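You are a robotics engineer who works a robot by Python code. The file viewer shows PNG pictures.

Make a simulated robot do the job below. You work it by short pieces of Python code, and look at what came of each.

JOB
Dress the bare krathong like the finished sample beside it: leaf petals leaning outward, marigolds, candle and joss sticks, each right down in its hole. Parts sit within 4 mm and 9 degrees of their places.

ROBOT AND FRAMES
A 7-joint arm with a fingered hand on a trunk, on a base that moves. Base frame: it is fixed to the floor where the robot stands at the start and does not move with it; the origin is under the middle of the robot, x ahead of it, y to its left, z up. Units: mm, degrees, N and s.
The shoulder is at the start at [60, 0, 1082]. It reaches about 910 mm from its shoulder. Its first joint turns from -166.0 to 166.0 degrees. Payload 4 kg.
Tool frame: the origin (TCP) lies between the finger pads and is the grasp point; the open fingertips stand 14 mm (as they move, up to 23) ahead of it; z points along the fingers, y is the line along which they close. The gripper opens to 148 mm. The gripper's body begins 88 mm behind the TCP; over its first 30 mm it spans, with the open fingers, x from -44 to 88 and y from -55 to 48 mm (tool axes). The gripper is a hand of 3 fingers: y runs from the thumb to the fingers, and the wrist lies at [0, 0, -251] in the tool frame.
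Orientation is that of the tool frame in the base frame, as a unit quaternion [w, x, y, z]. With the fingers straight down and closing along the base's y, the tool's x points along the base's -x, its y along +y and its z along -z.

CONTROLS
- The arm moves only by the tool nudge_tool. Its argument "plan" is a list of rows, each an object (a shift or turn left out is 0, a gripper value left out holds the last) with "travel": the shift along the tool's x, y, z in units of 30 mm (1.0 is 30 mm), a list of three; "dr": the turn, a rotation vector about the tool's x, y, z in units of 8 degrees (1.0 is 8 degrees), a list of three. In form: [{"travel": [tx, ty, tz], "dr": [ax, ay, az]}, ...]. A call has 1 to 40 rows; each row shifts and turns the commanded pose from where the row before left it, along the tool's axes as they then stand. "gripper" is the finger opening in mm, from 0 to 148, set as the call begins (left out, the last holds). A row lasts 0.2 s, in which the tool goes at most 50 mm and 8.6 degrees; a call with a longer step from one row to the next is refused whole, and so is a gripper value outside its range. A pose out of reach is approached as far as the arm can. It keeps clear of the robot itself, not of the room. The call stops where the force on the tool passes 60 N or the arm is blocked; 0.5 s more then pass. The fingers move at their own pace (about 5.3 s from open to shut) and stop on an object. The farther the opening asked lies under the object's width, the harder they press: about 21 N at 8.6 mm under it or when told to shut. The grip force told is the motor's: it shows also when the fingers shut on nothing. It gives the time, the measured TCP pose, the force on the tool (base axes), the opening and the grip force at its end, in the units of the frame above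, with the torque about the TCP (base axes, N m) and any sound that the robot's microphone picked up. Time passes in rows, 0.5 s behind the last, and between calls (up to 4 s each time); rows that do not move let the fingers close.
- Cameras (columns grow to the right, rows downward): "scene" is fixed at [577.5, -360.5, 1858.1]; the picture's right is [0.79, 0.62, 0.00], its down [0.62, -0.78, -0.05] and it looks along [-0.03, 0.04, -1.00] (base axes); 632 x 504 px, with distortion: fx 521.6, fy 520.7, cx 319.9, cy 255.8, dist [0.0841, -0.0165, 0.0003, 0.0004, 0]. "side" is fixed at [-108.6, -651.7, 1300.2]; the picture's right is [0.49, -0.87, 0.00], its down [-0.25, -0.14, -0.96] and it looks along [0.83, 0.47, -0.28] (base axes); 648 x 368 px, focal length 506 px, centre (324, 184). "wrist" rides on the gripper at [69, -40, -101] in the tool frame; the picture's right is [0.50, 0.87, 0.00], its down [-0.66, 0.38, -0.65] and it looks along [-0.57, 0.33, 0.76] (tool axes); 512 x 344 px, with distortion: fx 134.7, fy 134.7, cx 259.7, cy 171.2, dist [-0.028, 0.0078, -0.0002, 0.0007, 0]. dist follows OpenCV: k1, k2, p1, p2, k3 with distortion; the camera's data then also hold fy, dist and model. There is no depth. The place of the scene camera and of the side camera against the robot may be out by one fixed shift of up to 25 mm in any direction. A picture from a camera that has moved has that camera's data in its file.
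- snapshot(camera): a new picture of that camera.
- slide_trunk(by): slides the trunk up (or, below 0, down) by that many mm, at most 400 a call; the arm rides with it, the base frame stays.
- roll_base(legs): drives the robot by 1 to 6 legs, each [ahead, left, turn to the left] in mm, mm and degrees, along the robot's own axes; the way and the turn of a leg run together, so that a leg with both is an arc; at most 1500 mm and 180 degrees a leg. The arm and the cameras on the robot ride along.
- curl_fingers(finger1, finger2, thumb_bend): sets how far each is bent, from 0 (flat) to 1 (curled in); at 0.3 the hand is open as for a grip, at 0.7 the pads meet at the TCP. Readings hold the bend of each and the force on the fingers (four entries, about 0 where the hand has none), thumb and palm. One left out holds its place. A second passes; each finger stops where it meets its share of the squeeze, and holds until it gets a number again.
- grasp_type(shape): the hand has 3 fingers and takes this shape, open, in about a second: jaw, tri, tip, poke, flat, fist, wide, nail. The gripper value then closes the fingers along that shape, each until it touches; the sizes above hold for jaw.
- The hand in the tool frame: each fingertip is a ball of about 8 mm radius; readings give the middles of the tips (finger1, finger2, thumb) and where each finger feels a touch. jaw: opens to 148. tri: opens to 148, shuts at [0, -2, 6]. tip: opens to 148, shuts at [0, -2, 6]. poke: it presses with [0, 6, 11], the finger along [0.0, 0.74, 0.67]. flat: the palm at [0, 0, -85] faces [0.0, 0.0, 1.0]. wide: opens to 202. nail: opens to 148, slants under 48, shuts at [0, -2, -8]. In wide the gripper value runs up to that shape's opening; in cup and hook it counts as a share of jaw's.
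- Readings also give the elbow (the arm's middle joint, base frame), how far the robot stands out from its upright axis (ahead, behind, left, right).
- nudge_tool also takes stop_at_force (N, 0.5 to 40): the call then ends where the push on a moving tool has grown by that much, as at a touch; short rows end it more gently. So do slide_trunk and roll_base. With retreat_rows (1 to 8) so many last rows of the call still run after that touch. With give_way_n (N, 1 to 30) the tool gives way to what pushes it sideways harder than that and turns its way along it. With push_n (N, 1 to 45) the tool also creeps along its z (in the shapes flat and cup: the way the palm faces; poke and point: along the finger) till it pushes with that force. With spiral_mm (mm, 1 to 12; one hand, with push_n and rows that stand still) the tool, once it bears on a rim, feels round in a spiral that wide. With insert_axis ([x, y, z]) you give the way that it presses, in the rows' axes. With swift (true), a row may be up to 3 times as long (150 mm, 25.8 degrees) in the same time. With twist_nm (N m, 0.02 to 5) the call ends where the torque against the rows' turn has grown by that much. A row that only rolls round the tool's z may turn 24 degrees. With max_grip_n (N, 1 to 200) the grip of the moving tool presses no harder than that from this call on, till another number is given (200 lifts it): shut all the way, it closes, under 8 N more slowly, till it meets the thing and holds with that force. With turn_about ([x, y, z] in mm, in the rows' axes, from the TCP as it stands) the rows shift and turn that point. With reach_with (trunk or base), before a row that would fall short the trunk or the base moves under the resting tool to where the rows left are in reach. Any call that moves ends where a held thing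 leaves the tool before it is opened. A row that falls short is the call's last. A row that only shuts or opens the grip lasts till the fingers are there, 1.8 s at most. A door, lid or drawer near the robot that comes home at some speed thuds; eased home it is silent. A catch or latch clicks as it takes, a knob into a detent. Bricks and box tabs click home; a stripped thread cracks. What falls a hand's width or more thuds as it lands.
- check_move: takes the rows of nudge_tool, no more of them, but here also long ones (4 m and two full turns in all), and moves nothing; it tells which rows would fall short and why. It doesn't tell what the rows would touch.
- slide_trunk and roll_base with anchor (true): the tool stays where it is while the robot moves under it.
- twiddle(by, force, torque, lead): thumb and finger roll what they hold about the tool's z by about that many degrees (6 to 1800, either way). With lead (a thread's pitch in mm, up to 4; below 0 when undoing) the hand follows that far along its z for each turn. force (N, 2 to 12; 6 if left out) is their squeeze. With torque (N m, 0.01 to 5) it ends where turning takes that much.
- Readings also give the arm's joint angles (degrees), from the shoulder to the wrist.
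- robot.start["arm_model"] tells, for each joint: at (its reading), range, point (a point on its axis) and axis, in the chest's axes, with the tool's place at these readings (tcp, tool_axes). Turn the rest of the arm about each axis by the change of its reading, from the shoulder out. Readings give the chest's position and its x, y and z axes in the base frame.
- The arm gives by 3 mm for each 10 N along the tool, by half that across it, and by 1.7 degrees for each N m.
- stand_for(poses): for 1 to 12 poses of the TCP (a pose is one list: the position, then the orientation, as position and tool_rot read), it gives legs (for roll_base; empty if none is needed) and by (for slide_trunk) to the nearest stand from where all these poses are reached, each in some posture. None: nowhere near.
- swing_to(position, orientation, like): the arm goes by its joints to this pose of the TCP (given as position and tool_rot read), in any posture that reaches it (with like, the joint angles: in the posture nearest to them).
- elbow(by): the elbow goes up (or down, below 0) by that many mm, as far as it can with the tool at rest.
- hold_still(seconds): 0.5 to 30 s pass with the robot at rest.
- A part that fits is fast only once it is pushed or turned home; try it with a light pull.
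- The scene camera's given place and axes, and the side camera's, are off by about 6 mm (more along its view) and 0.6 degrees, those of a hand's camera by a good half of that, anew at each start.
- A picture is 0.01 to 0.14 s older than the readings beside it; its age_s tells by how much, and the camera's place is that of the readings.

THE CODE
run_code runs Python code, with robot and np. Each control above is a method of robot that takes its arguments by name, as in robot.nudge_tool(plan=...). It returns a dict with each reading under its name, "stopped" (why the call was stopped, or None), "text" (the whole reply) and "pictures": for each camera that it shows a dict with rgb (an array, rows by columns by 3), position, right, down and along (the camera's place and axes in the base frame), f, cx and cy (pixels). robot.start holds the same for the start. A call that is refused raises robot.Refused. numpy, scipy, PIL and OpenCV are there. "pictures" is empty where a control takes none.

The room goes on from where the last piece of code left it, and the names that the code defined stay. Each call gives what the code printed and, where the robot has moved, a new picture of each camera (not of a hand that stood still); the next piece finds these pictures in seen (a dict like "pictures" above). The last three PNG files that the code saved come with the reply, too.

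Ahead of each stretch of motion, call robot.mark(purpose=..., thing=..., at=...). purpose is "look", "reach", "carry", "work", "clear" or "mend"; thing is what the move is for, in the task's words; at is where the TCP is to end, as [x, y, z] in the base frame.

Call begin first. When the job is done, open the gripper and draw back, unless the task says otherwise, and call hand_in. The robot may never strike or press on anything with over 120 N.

Request:
begin()

```text
The code runs in /workdir/runs/start0.
t: 0.0
position: [280.4, -164.3, 1162.9]
tool_rot: [0.0, 0.0, 1.0, 0.0]
contact_force: [0.8, -0.8, -0.4]
torque: [0.02, 0.01, 0.02]
grip_width: 147.7
finger_force: 0.1
shape: jaw
bend: [0.3, 0.3, 0.3]
finger forces: [0.0, 0.0, 0.0, 0.0, 0.1, 0.1]
fingertips: [[71.0, 41.4, 6.1], [-70.8, 41.0, 6.3], [0.3, -81.6, 6.6]]
joint angles: [22.7, -15.3, -11.0, 111.9, -2.9, 83.1, -123.0]
elbow: [7.2, 14.7, 1414.4]
trunk travel left (down, up): [-517.0, 73.0]
robot x, y, heading: [-1.1, -2.0, 0.0]
stands out: [362.0, 285.0, 331.0, 261.0]
chest position: [1.0, -0.7, 1082.0]
chest axes: [[1.0, 0.0, 0.0], [0.0, 1.0, 0.0], [0.0, 0.0, 1.0]]
at 0 s; pictures: scene, wrist, side
```

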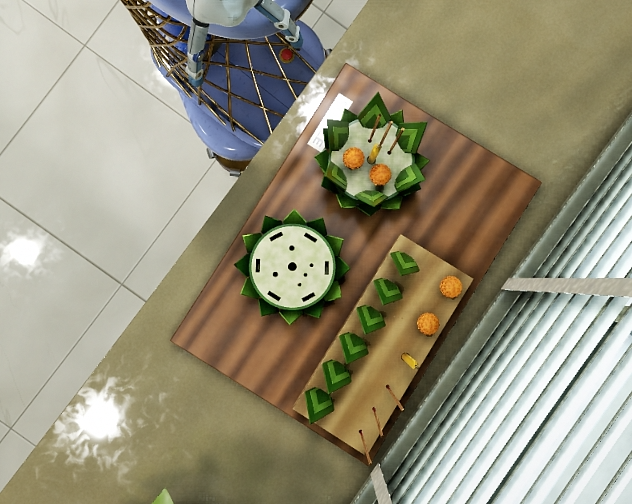

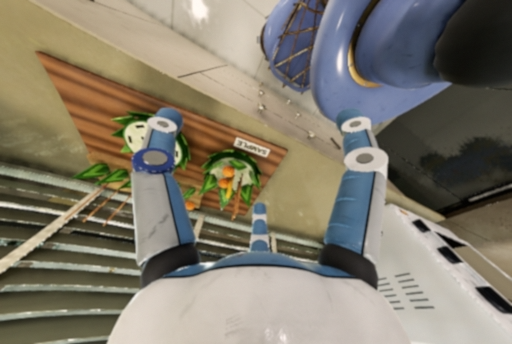

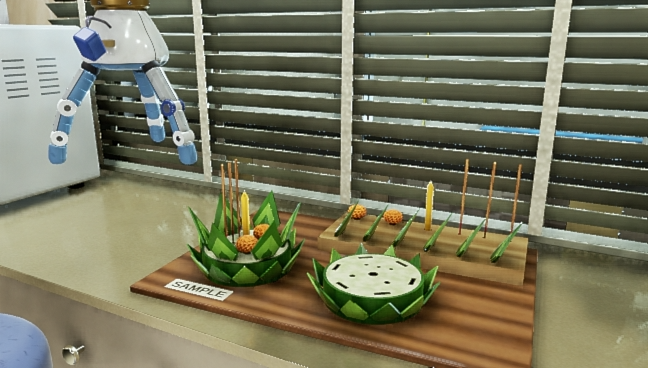

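```python
import cv2, json
from PIL import Image
print(robot.start.keys())
print(robot.start['text'])
for k,p in robot.start['pictures'].items():
    print(k,{a:(b if a!='rgb' else b.shape) for a,b in p.items()})
print(robot.start['arm_model'])
P0=robot.start['pictures']
def crop(p,box,s,name,grid=0):
    im=p['rgb'] if isinstance(p,dict) else p
    x0,y0,x1,y1=box
    c=cv2.resize(np.ascontiguousarray(im[y0:y1,x0:x1]),None,fx=s,fy=s,interpolation=cv2.INTER_CUBIC)
    if grid:
        for x in range((x0//grid+1)*grid,x1,grid):
            X=int((x-x0+.5)*s); cv2.line(c,(X,0),(X,8),(255,0,0),1); cv2.putText(c,str(x),(X-12,20),0,0.4,(255,255,0),1)
        for y in range((y0//grid+1)*grid,y1,grid):
            Y=int((y-y0+.5)*s); cv2.line(c,(0,Y),(8,Y),(255,0,0),1); cv2.putText(c,str(y),(10,Y+4),0,0.4,(255,255,0),1)
    Image.fromarray(c).save(name)
    return c
crop(P0['scene'],(220,190,490,480),4,'a.png',20)
crop(P0['scene'],(300,80,450,230),7,'b.png',10)
crop(P0['side'],(160,140,560,340),3,'c.png',20)
```

```text
dict_keys(['stopped', 'text', 't', 'position', 'tool_rot', 'contact_force', 'torque', 'grip_width', 'finger_force', 'shape', 'bend', 'finger forces', 'fingertips', 'joint angles', 'elbow', 'trunk travel left (down, up)', 'robot x, y, heading', 'stands out', 'chest position', 'chest axes', 'pictures', 'arm_model'])
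t: 0.0
position: [280.4, -164.3, 1162.9]
tool_rot: [0.0, 0.0, 1.0, 0.0]
contact_force: [0.8, -0.8, -0.4]
torque: [0.02, 0.01, 0.02]
grip_width: 147.7
finger_force: 0.1
shape: jaw
bend: [0.3, 0.3, 0.3]
finger forces: [0.0, 0.0, 0.0, 0.0, 0.1, 0.1]
fingertips: [[71.0, 41.4, 6.1], [-70.8, 41.0, 6.3], [0.3, -81.6, 6.6]]
joint angles: [22.7, -15.3, -11.0, 111.9, -2.9, 83.1, -123.0]
elbow: [7.2, 14.7, 1414.4]
trunk travel left (down, up): [-517.0, 73.0]
robot x, y, heading: [-1.1, -2.0, 0.0]
stands out: [362.0, 285.0, 331.0, 261.0]
chest position: [1.0, -0.7, 1082.0]
chest axes: [[1.0, 0.0, 0.0], [0.0, 1.0, 0.0], [0.0, 0.0, 1.0]]
scene {'position': array([ 577.5, -360.5, 1858.1]), 'right': array([0.7856, 0.6187, 0.    ]), 'down': array([ 0.618 , -0.7847, -0.0472]), 'along': array([-0.0292,  0.0371, -0.9989]), 'f': 521.6, 'cx': 319.9, 'cy': 255.8, 'fy': 520.7, 'dist': array([ 0.0841, -0.0165,  0.0003,  0.0004,  0.    ]), 'model': 'radial', 'age_s': 0.123, 'rgb': (504, 632, 3)}
wrist {'position': array([ 210.9, -204.6, 1263.2]), 'right': array([-0.5004,  0.8658, -0.0012]), 'down': array([0.655 , 0.3793, 0.6535]), 'along': array([ 0.5663,  0.3263, -0.7568]), 'f': 134.7, 'cx': 259.7, 'cy': 171.2, 'fy': 134.7, 'dist': array([-0.028 ,  0.0078, -0.0002,  0.0007,  0.    ]), 'model': 'radial', 'age_s': 0.122, 'rgb': (344, 512, 3)}
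side {'position': array([-108.6, -651.7, 1300.2]), 'right': array([ 0.4946, -0.8691,  0.    ]), 'down': array([-0.2475, -0.1408, -0.9586]), 'along': array([ 0.8331,  0.4741, -0.2847]), 'f': 505.5, 'cx': 324.0, 'cy': 184.0, 'age_s': 0.121, 'rgb': (368, 648, 3)}
{'at': [22.68, -15.3, -11.04, 111.89, -2.92, 83.14, -122.99], 'range': [[-164.0, 164.0], [-84.0, 118.0], [-147.0, 147.0], [2.0, 147.0], [-164.0, 164.0], [-115.0, 115.0], [-172.0, 172.0]], 'point': [[60.0, 0.0, -161.7], [60.0, 0.0, 0.2], [35.4, 10.2, 97.6], [7.3, 14.4, 334.3], [96.1, -45.5, 358.2], [279.3, -164.3, 331.9], [279.3, -164.3, 261.9]], 'axis': [[0.0, 0.0, -1.0], [0.3855, 0.9227, 0.0], [-0.2434, 0.1017, 0.9646], [0.5488, 0.8344, 0.0505], [0.8328, -0.5405, -0.1194], [0.5444, 0.8388, 0.0], [0.0, 0.0, -1.0]], 'slides': [False, False, False, False, False, False, False], 'tcp': [279.3, -164.3, 81.2], 'tool_axes': [[-1.0, -0.0002, 0.0], [-0.0002, 1.0, 0.0], [0.0, 0.0, -1.0]]}
at 0 s; pictures: a.png, b.png, c.png
```

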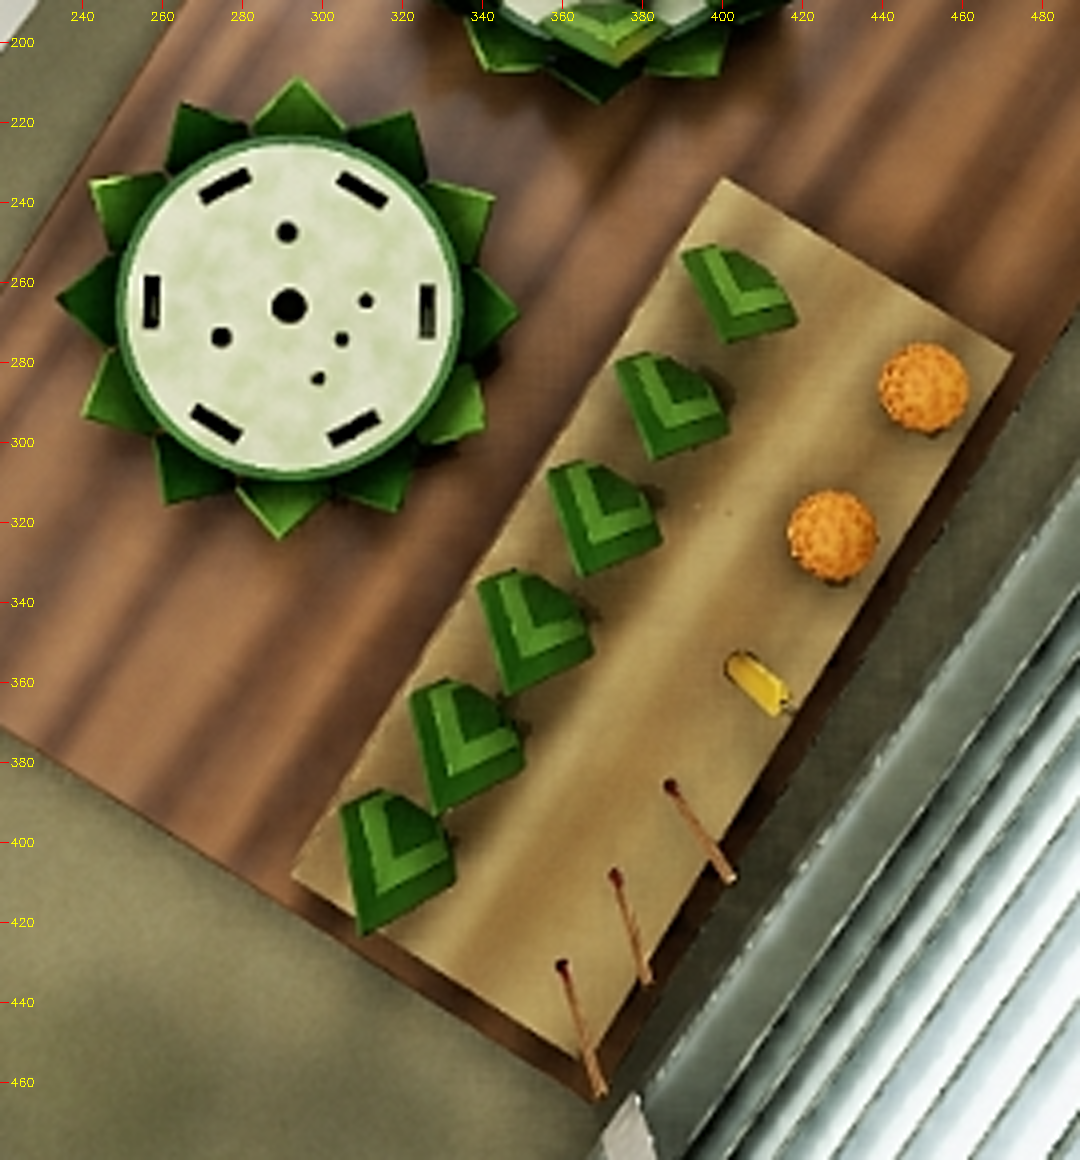

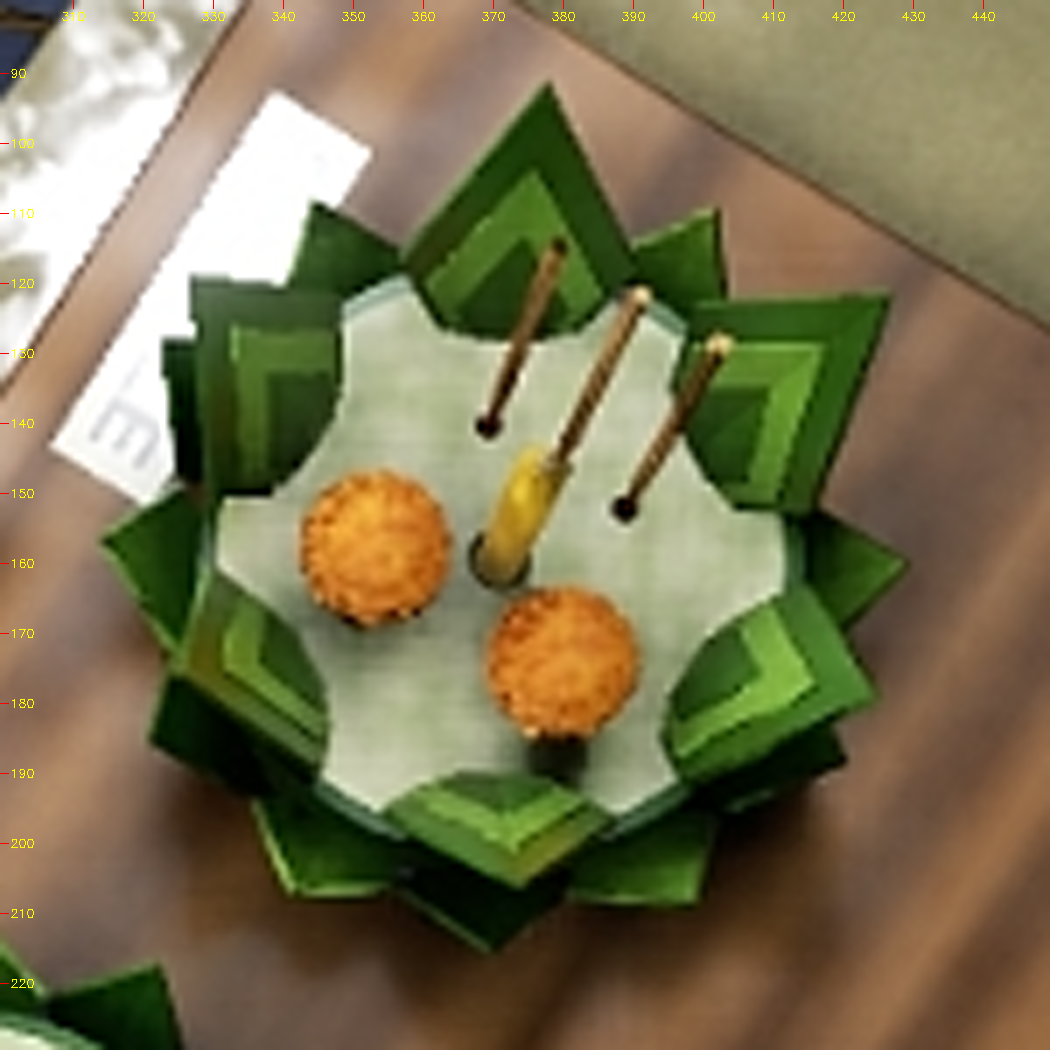

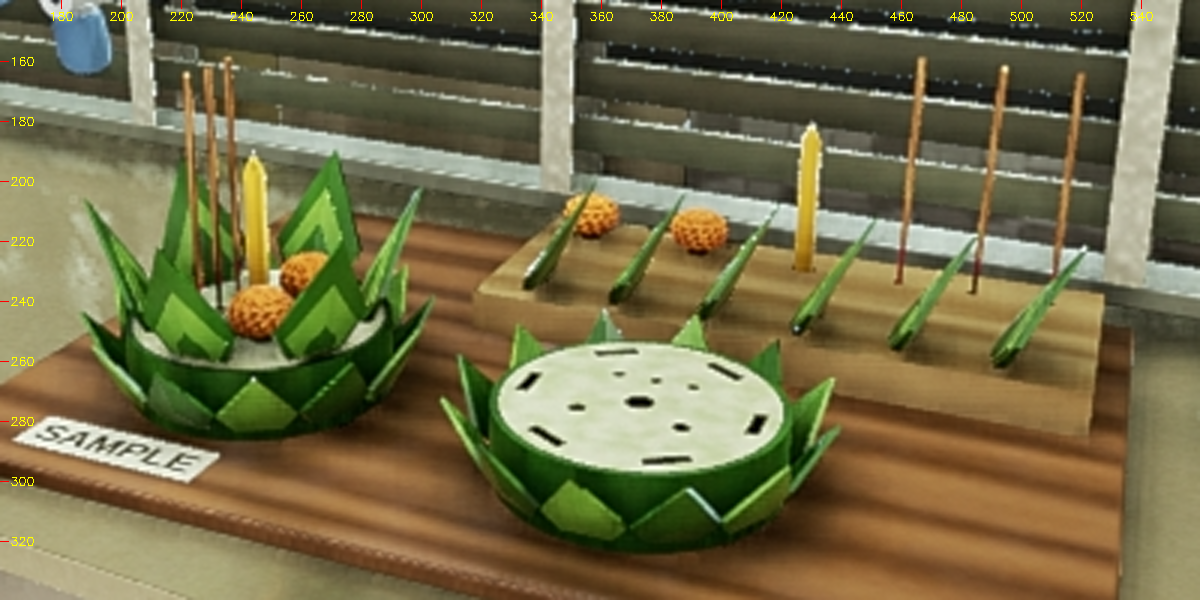

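```python
from scipy.spatial.transform import Rotation as Rot
from scipy.optimize import least_squares
np.set_printoptions(precision=2,suppress=True,linewidth=160)
def avg(cam,n=8):
    ps=[robot.snapshot(camera=cam)['pictures'][cam] for i in range(n)]
    p=dict(ps[-1]); a=np.mean([q['rgb'].astype(float) for q in ps],0)
    p['rgb']=np.clip(a+.5,0,255).astype(np.uint8); p['sd']=np.std([q['rgb'].astype(float) for q in ps],0).mean()
    return p
A0={c:avg(c) for c in ['scene','side','wrist']}
print([A0[c]['sd'] for c in A0])
r=robot.snapshot(camera='side'); print(r['text'])
crop(A0['side'],(295,230,450,330),8,'a.png',10)
crop(A0['side'],(310,150,540,290),6,'b.png',10)
crop(A0['side'],(180,150,310,290),8,'c.png',10)
```

```text
[np.float64(0.69311410381592), np.float64(0.6898322818270368), np.float64(7.385508295534169)]
taken
at 0 s; pictures: a.png, b.png, c.png
```

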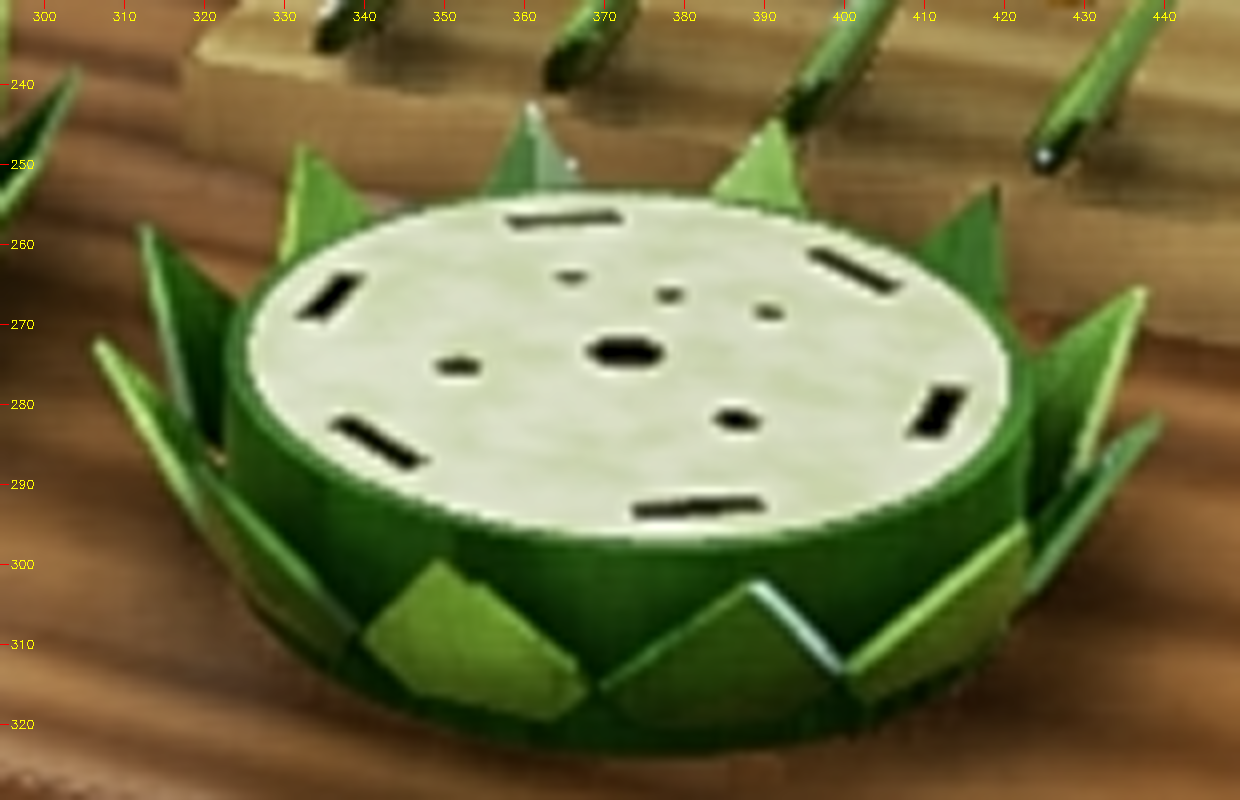

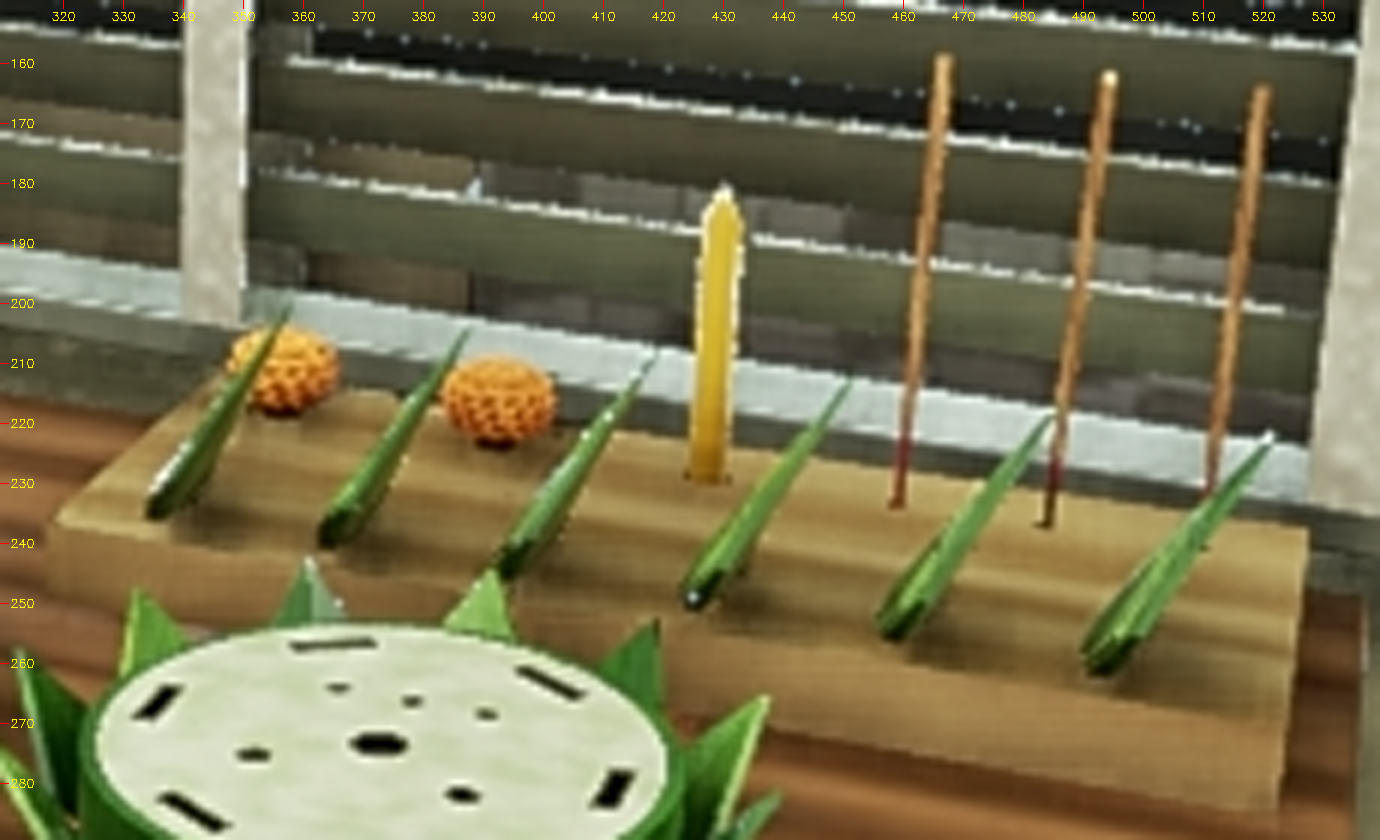

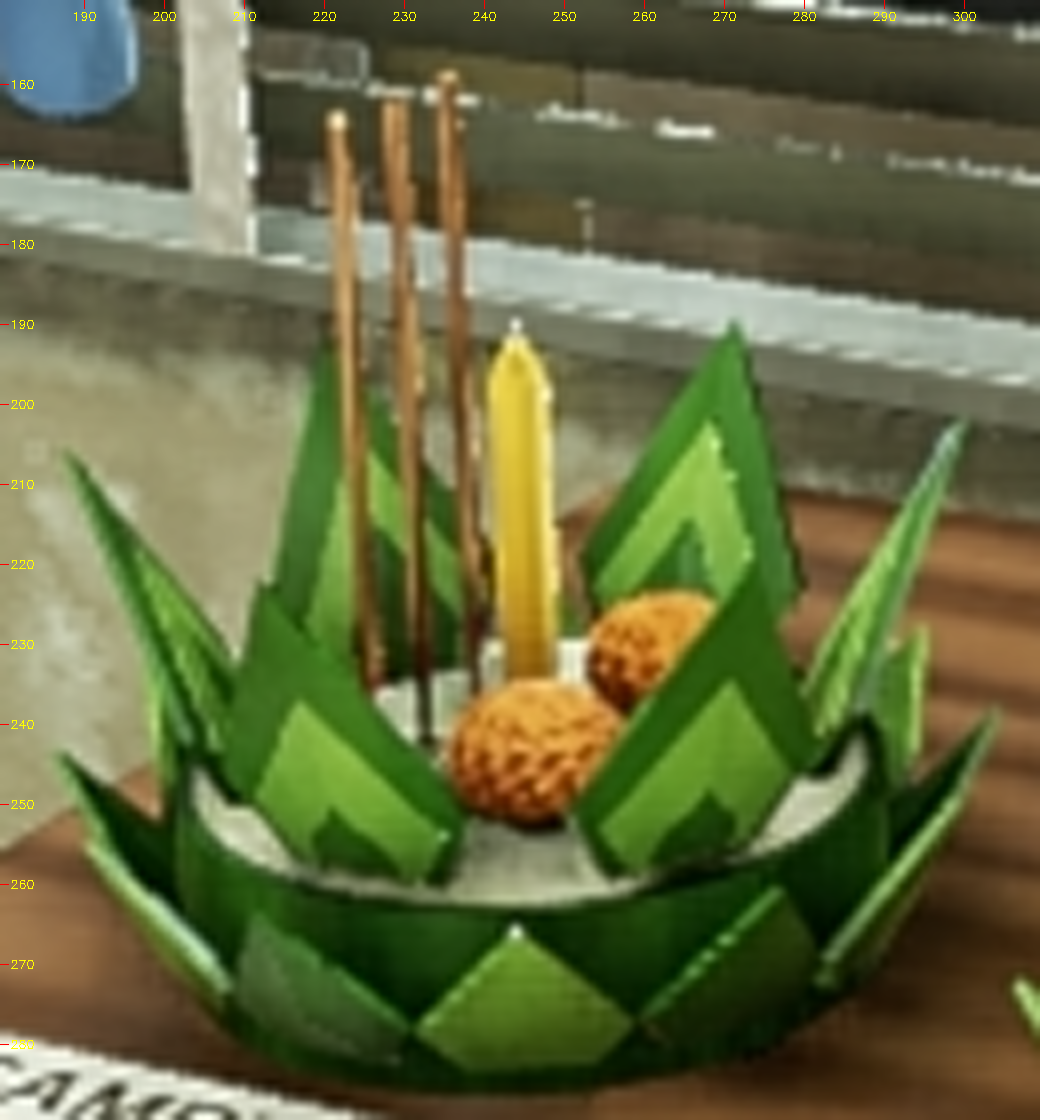

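```python
def Kd(p):
    K=np.array([[p['f'],0,p['cx']],[0,p.get('fy',p['f']),p['cy']],[0,0,1.]]); d=np.array(p.get('dist',np.zeros(5)),float); return K,d
def Rm(p):
    R=np.array([p['right'],p['down'],p['along']],float); u,s,vt=np.linalg.svd(R); return u@vt
def proj(p,X):
    X=np.atleast_2d(np.array(X,float)); Y=(X-p['position'])@Rm(p).T
    K,d=Kd(p); x=Y[:,0]/Y[:,2]; y=Y[:,1]/Y[:,2]; r2=x*x+y*y
    k=1+d[0]*r2+d[1]*r2**2+d[4]*r2**3
    xd=x*k+2*d[2]*x*y+d[3]*(r2+2*x*x); yd=y*k+d[2]*(r2+2*y*y)+2*d[3]*x*y
    return np.c_[K[0,0]*xd+K[0,2],K[1,1]*yd+K[1,2]]
def ray(p,uv):
    K,d=Kd(p); n=cv2.undistortPointsIter(np.array(uv,float).reshape(-1,1,2),K,d,None,None,(3,100,1e-9)).reshape(-1,2)
    v=np.c_[n,np.ones(len(n))]@Rm(p); v/=np.linalg.norm(v,axis=1)[:,None]; return v if np.ndim(uv)>1 else v[0]
def onz(p,uv,z):
    v=ray(p,uv); t=(z-p['position'][2])/v[...,2]; return p['position']+v*np.array(t)[...,None]
def tri(obs):
    A=np.zeros((3,3));b=np.zeros(3);L=[]
    for p,uv in obs:
        v=ray(p,uv); M=np.eye(3)-np.outer(v,v); A+=M; b+=M@p['position']; L.append((M,p['position']))
    X=np.linalg.solve(A,b); return X,np.array([np.linalg.norm(M@(X-o)) for M,o in L])
def blob(p,uv,rx,ry=None,thr=0.25):
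    ry=ry or rx
    g=p['rgb'].astype(float)[...,1]
    x0=int(round(uv[0]-rx));x1=int(round(uv[0]+rx))+1;y0=int(round(uv[1]-ry));y1=int(round(uv[1]+ry))+1
    w=g[y0:y1,x0:x1]; bg=np.percentile(w,80); d=np.clip((bg-w)/bg,0,1)
    n,l=cv2.connectedComponents((d>thr).astype(np.uint8))
    yy,xx=np.mgrid[y0:y1,x0:x1]
    dd=np.where(l>0,(xx-uv[0])**2+(yy-uv[1])**2,1e9); k=l.flat[np.argmin(dd)]
    m=(l==k)*d
    return np.array([(m*xx).sum(),(m*yy).sum()])/m.sum()
sc,sd=A0['scene'],A0['side']
H={'c':((291.7,266),(372.5,273.5)),'m1':((291.3,247.6),(351.7,275.3)),'m2':((274.8,273.8),(386.5,282)),
'j1':((311,264.8),(365.8,264)),'j2':((305,274.4),(378,266.3)),'j3':((299,284),(390.5,268.5)),
's0':((325.9+.5,267.3),(365,256.8)),'s1':((310,237),(335.7,266.5)),'s2':((275.8,236),(341.7,285)),'s3':((257.5,265),(381.8,293)),'s4':((273.6,295.5),(411.5,281)),'s5':((308,296.5),(401,263.3))}
OB={}
for k,(a,b) in H.items():
    a2=blob(sc,a,9 if k[0]=='s' else 6,thr=0.35); b2=blob(sd,b,10 if k[0]=='s' else 7,5,thr=0.4)
    if np.linalg.norm(b2-b)>1: b2=np.array(b)
    if np.linalg.norm(a2-a)>1: a2=np.array(a)
    OB[k]={'scene':a2,'side':b2}
    print(k,a2,b2,*tri([(sc,a2),(sd,b2)]))
print(proj(sd,robot.start['position']+np.array(robot.start['fingertips'])*[-1,1,-1]))
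print(proj(sc,robot.start['position']+np.array(robot.start['fingertips'])*[-1,1,-1]))
print(proj(A0['wrist'],robot.start['position']+np.array(robot.start['fingertips'])*[-1,1,-1]))
crop(A0['side'],(30,0,220,180),6,'a.png',10)
crop(A0['scene'],(160,0,330,110),7,'b.png',10)
crop(A0['wrist'],(60,80,400,260),4,'c.png',20)
```

```text
c [291.84 266.16] [372.86 273.56] [ 524.92 -373.06  955.76] [2.08 2.08]
m1 [291.33 247.65] [351.98 275.45] [ 504.34 -348.4   955.56] [2.1 2.1]
m2 [274.86 273.85] [386.53 282.01] [ 510.07 -401.54  955.75] [1.97 1.97]
j1 [311.02 264.84] [365.99 264.  ] [ 549.5  -350.5   955.91] [1.83 1.83]
j2 [305.  274.4] [378.23 266.4 ] [ 551.61 -370.13  955.59] [2.02 2.02]
j3 [299.15 284.15] [390.73 268.77] [ 554.13 -389.72  955.22] [2.13 2.13]
s0 [326.4  267.15] [365.63 256.95] [ 573.19 -337.89  955.59] [2.62 2.62]
s1 [310.07 237.09] [335.84 266.64] [ 518.43 -313.7   955.73] [1.92 1.92]
s2 [275.8  235.94] [341.7  284.86] [ 470.55 -348.98  955.69] [2.01 2.01]
s3 [257.45 264.84] [381.78 293.02] [ 476.85 -408.17  955.64] [2.24 2.24]
s4 [273.62 295.54] [411.86 281.07] [ 531.61 -432.19  955.37] [1.96 1.96]
s5 [307.88 296.73] [401.07 263.29] [ 579.28 -397.09  955.69] [1.78 1.78]
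[[ 49.39 169.74]
 [150.26 146.12]
 [178.45 170.04]]
[[214.44 -26.33]
 [297.03  40.  ]
 [199.48  78.05]]
[[349.31 121.75]
 [259.93 209.4 ]
 [172.26 121.11]]
at 0 s; pictures: a.png, b.png, c.png
```

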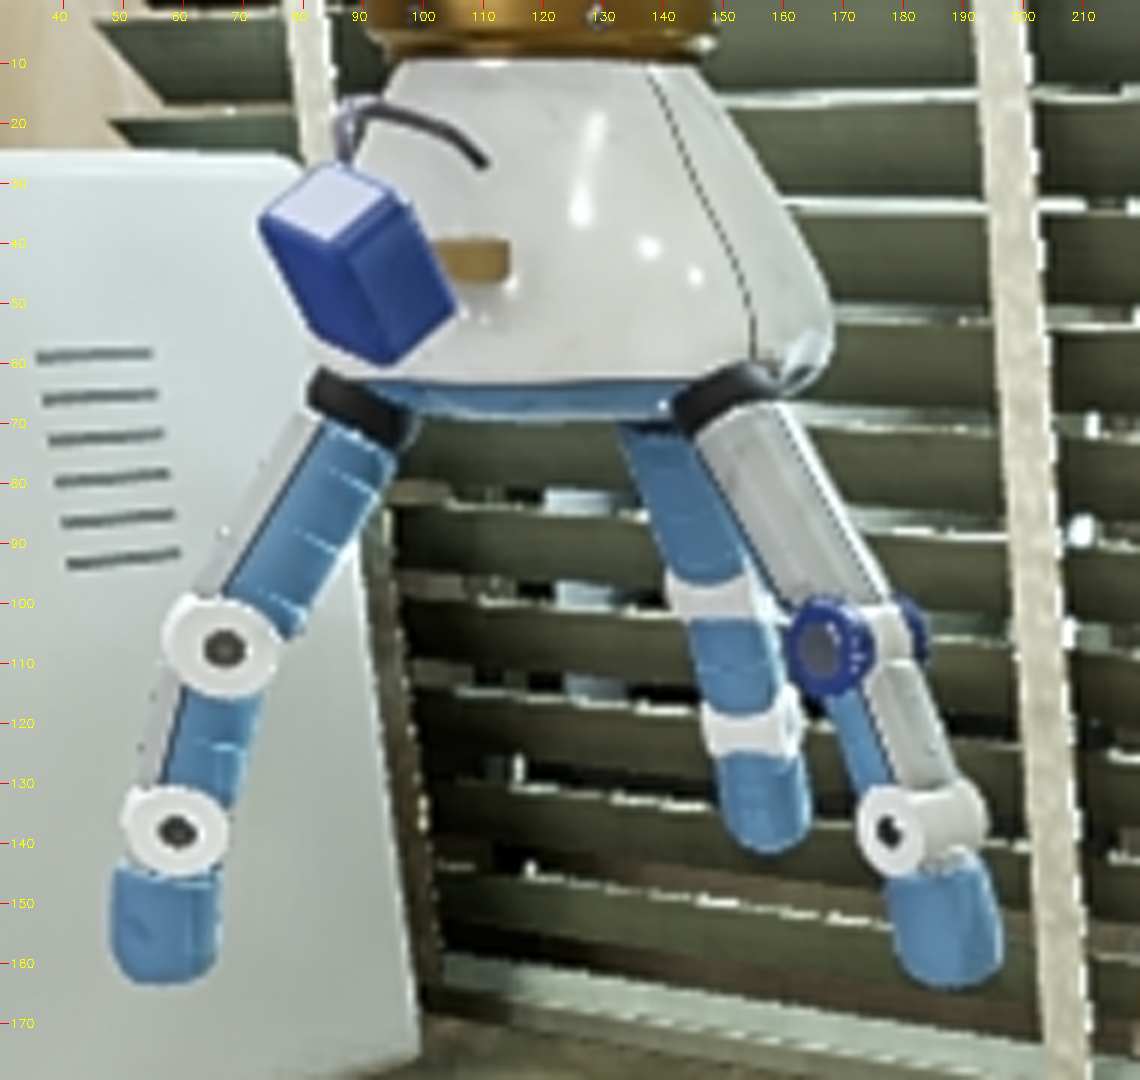

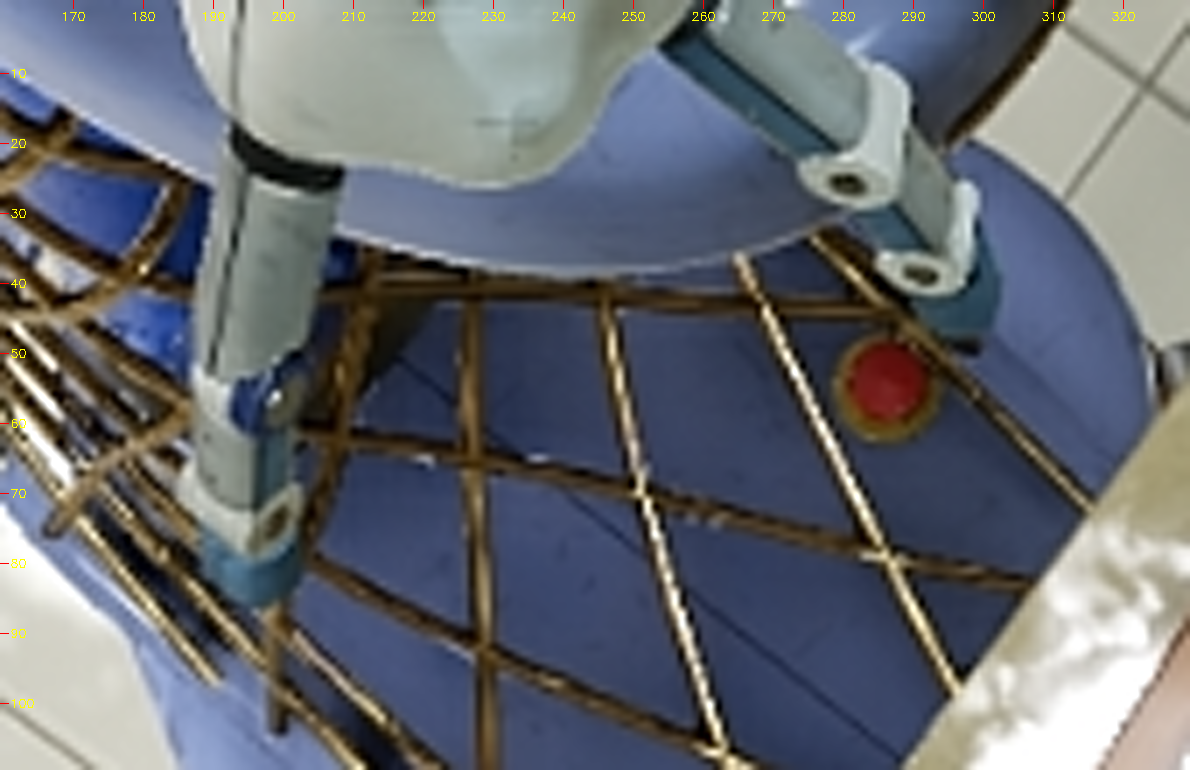

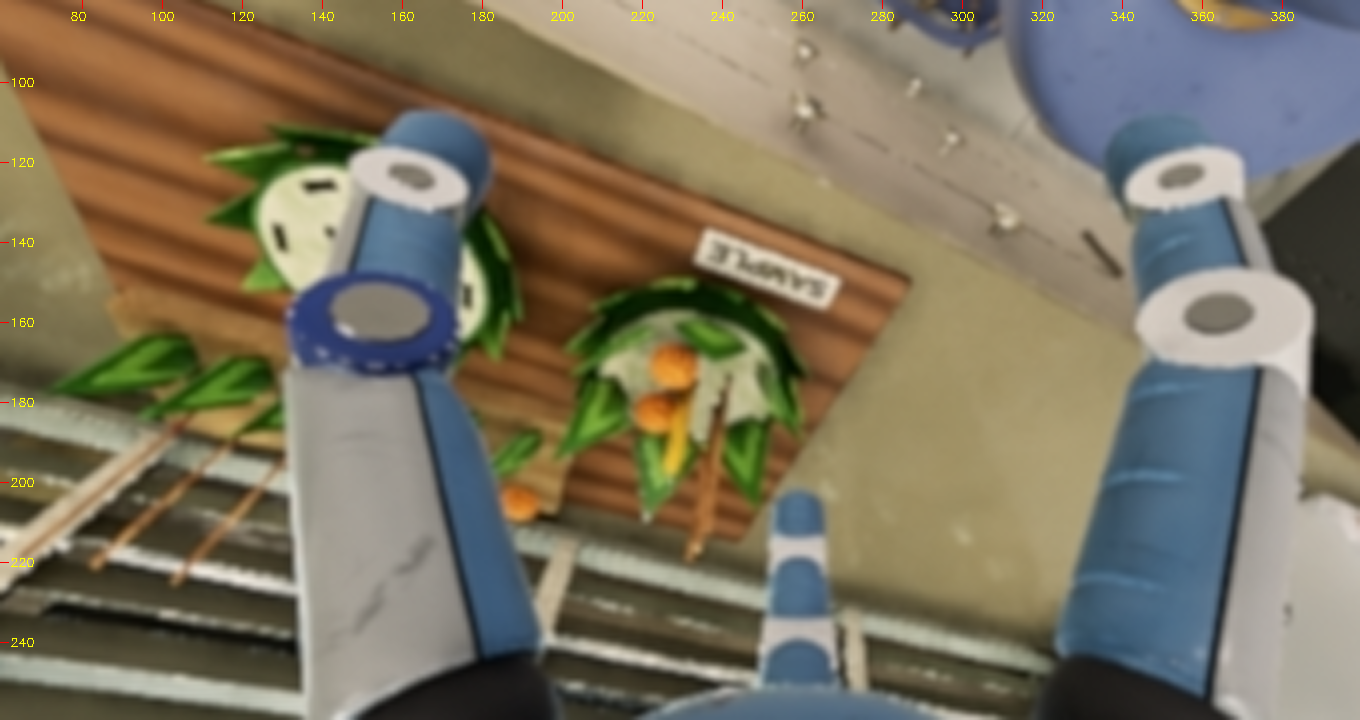

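```python
crop(sc,(345,225,485,345),9,'a.png',10)
crop(sc,(285,320,430,470),8,'b.png',10)
crop(A0['wrist'],(0,0,512,344),3,'c.png',20)
```

```text
at 0 s; pictures: a.png, b.png, c.png
```

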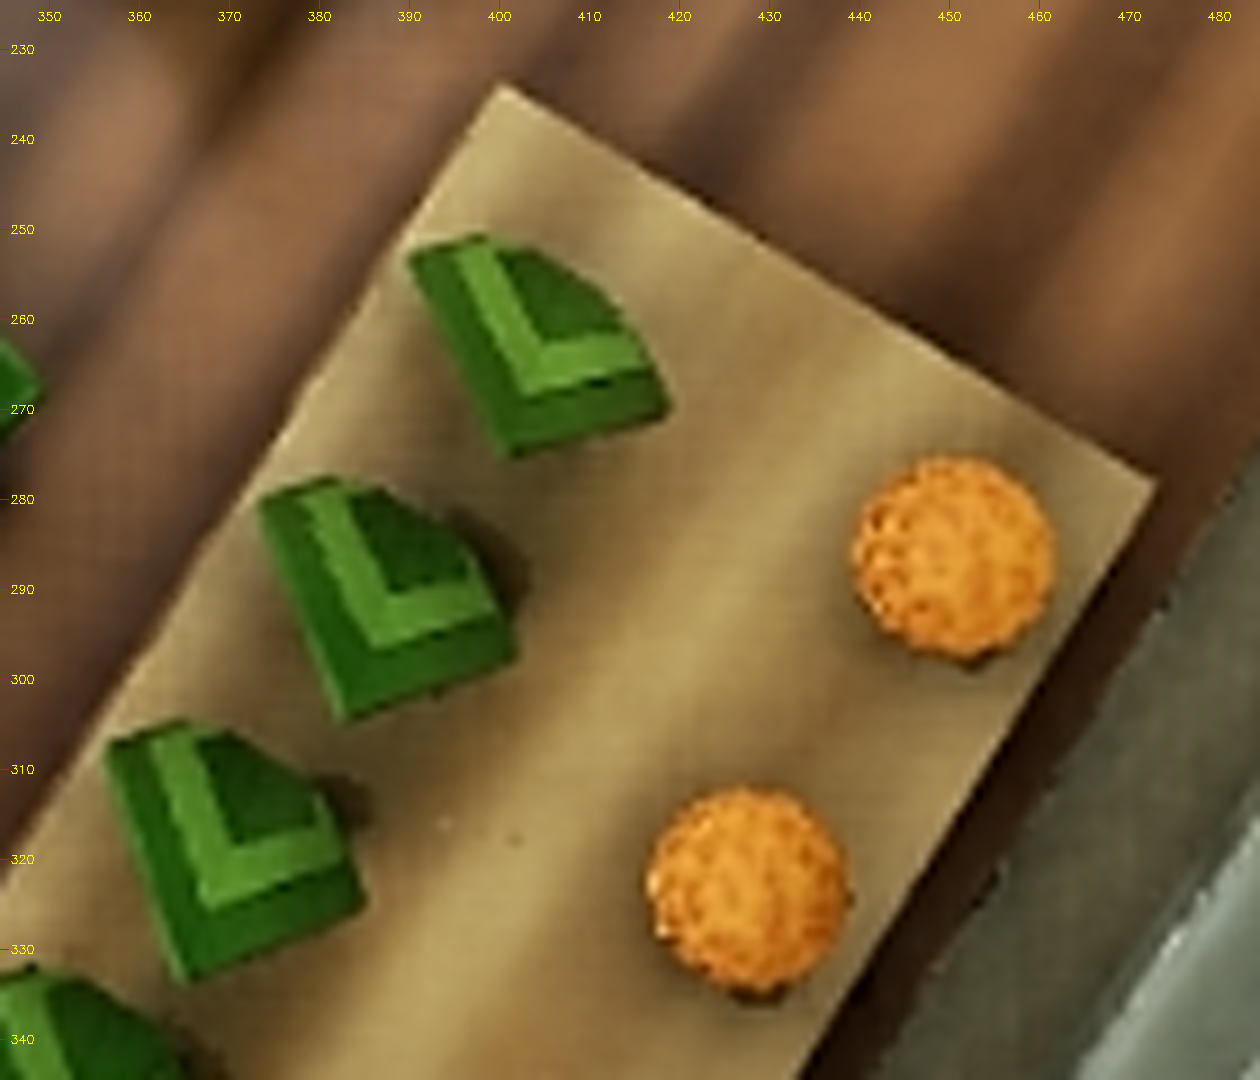

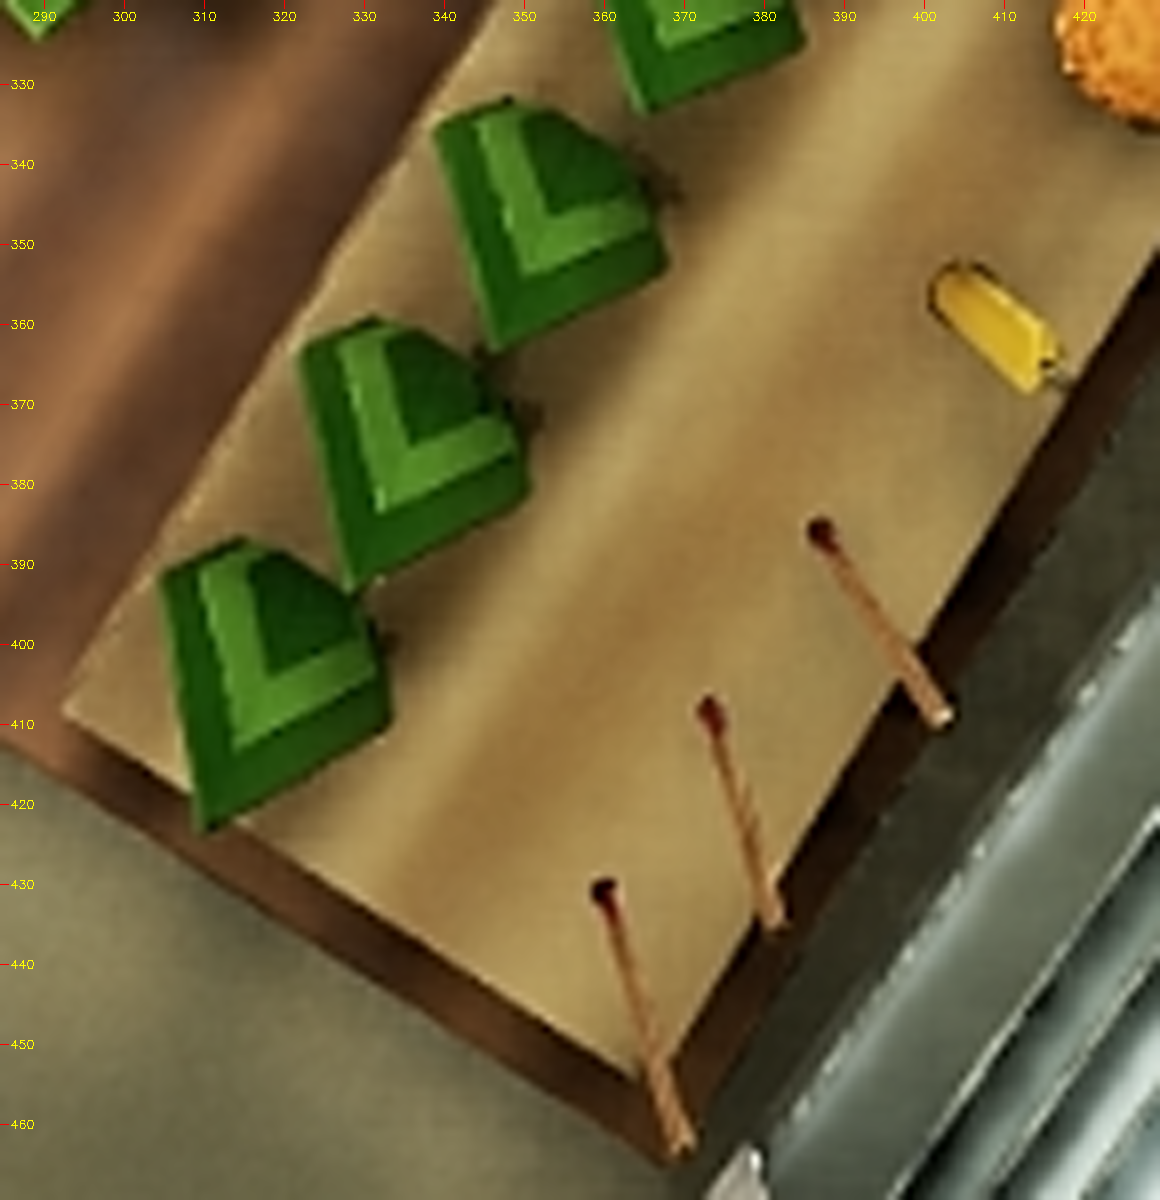

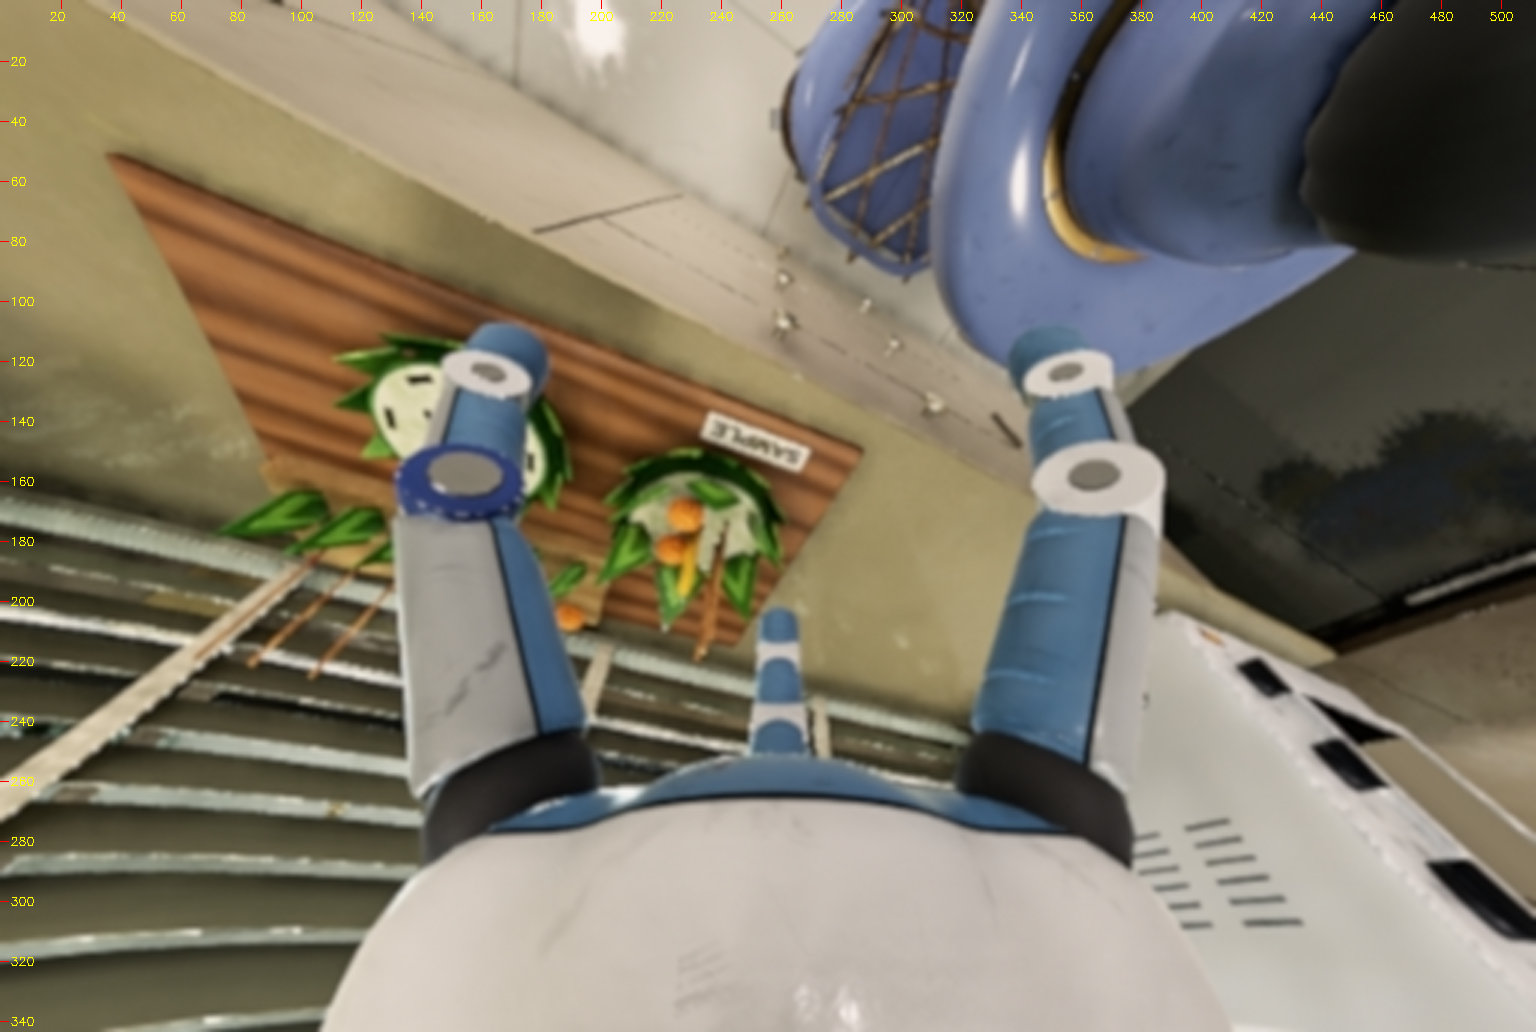

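```python
crop(sc,(0,0,632,504),2,'a.png',20)
crop(sd,(0,0,648,368),2,'b.png',20)
crop(sc,(110,0,370,200),5,'c.png',20)
```

```text
at 0 s; pictures: a.png, b.png, c.png
```

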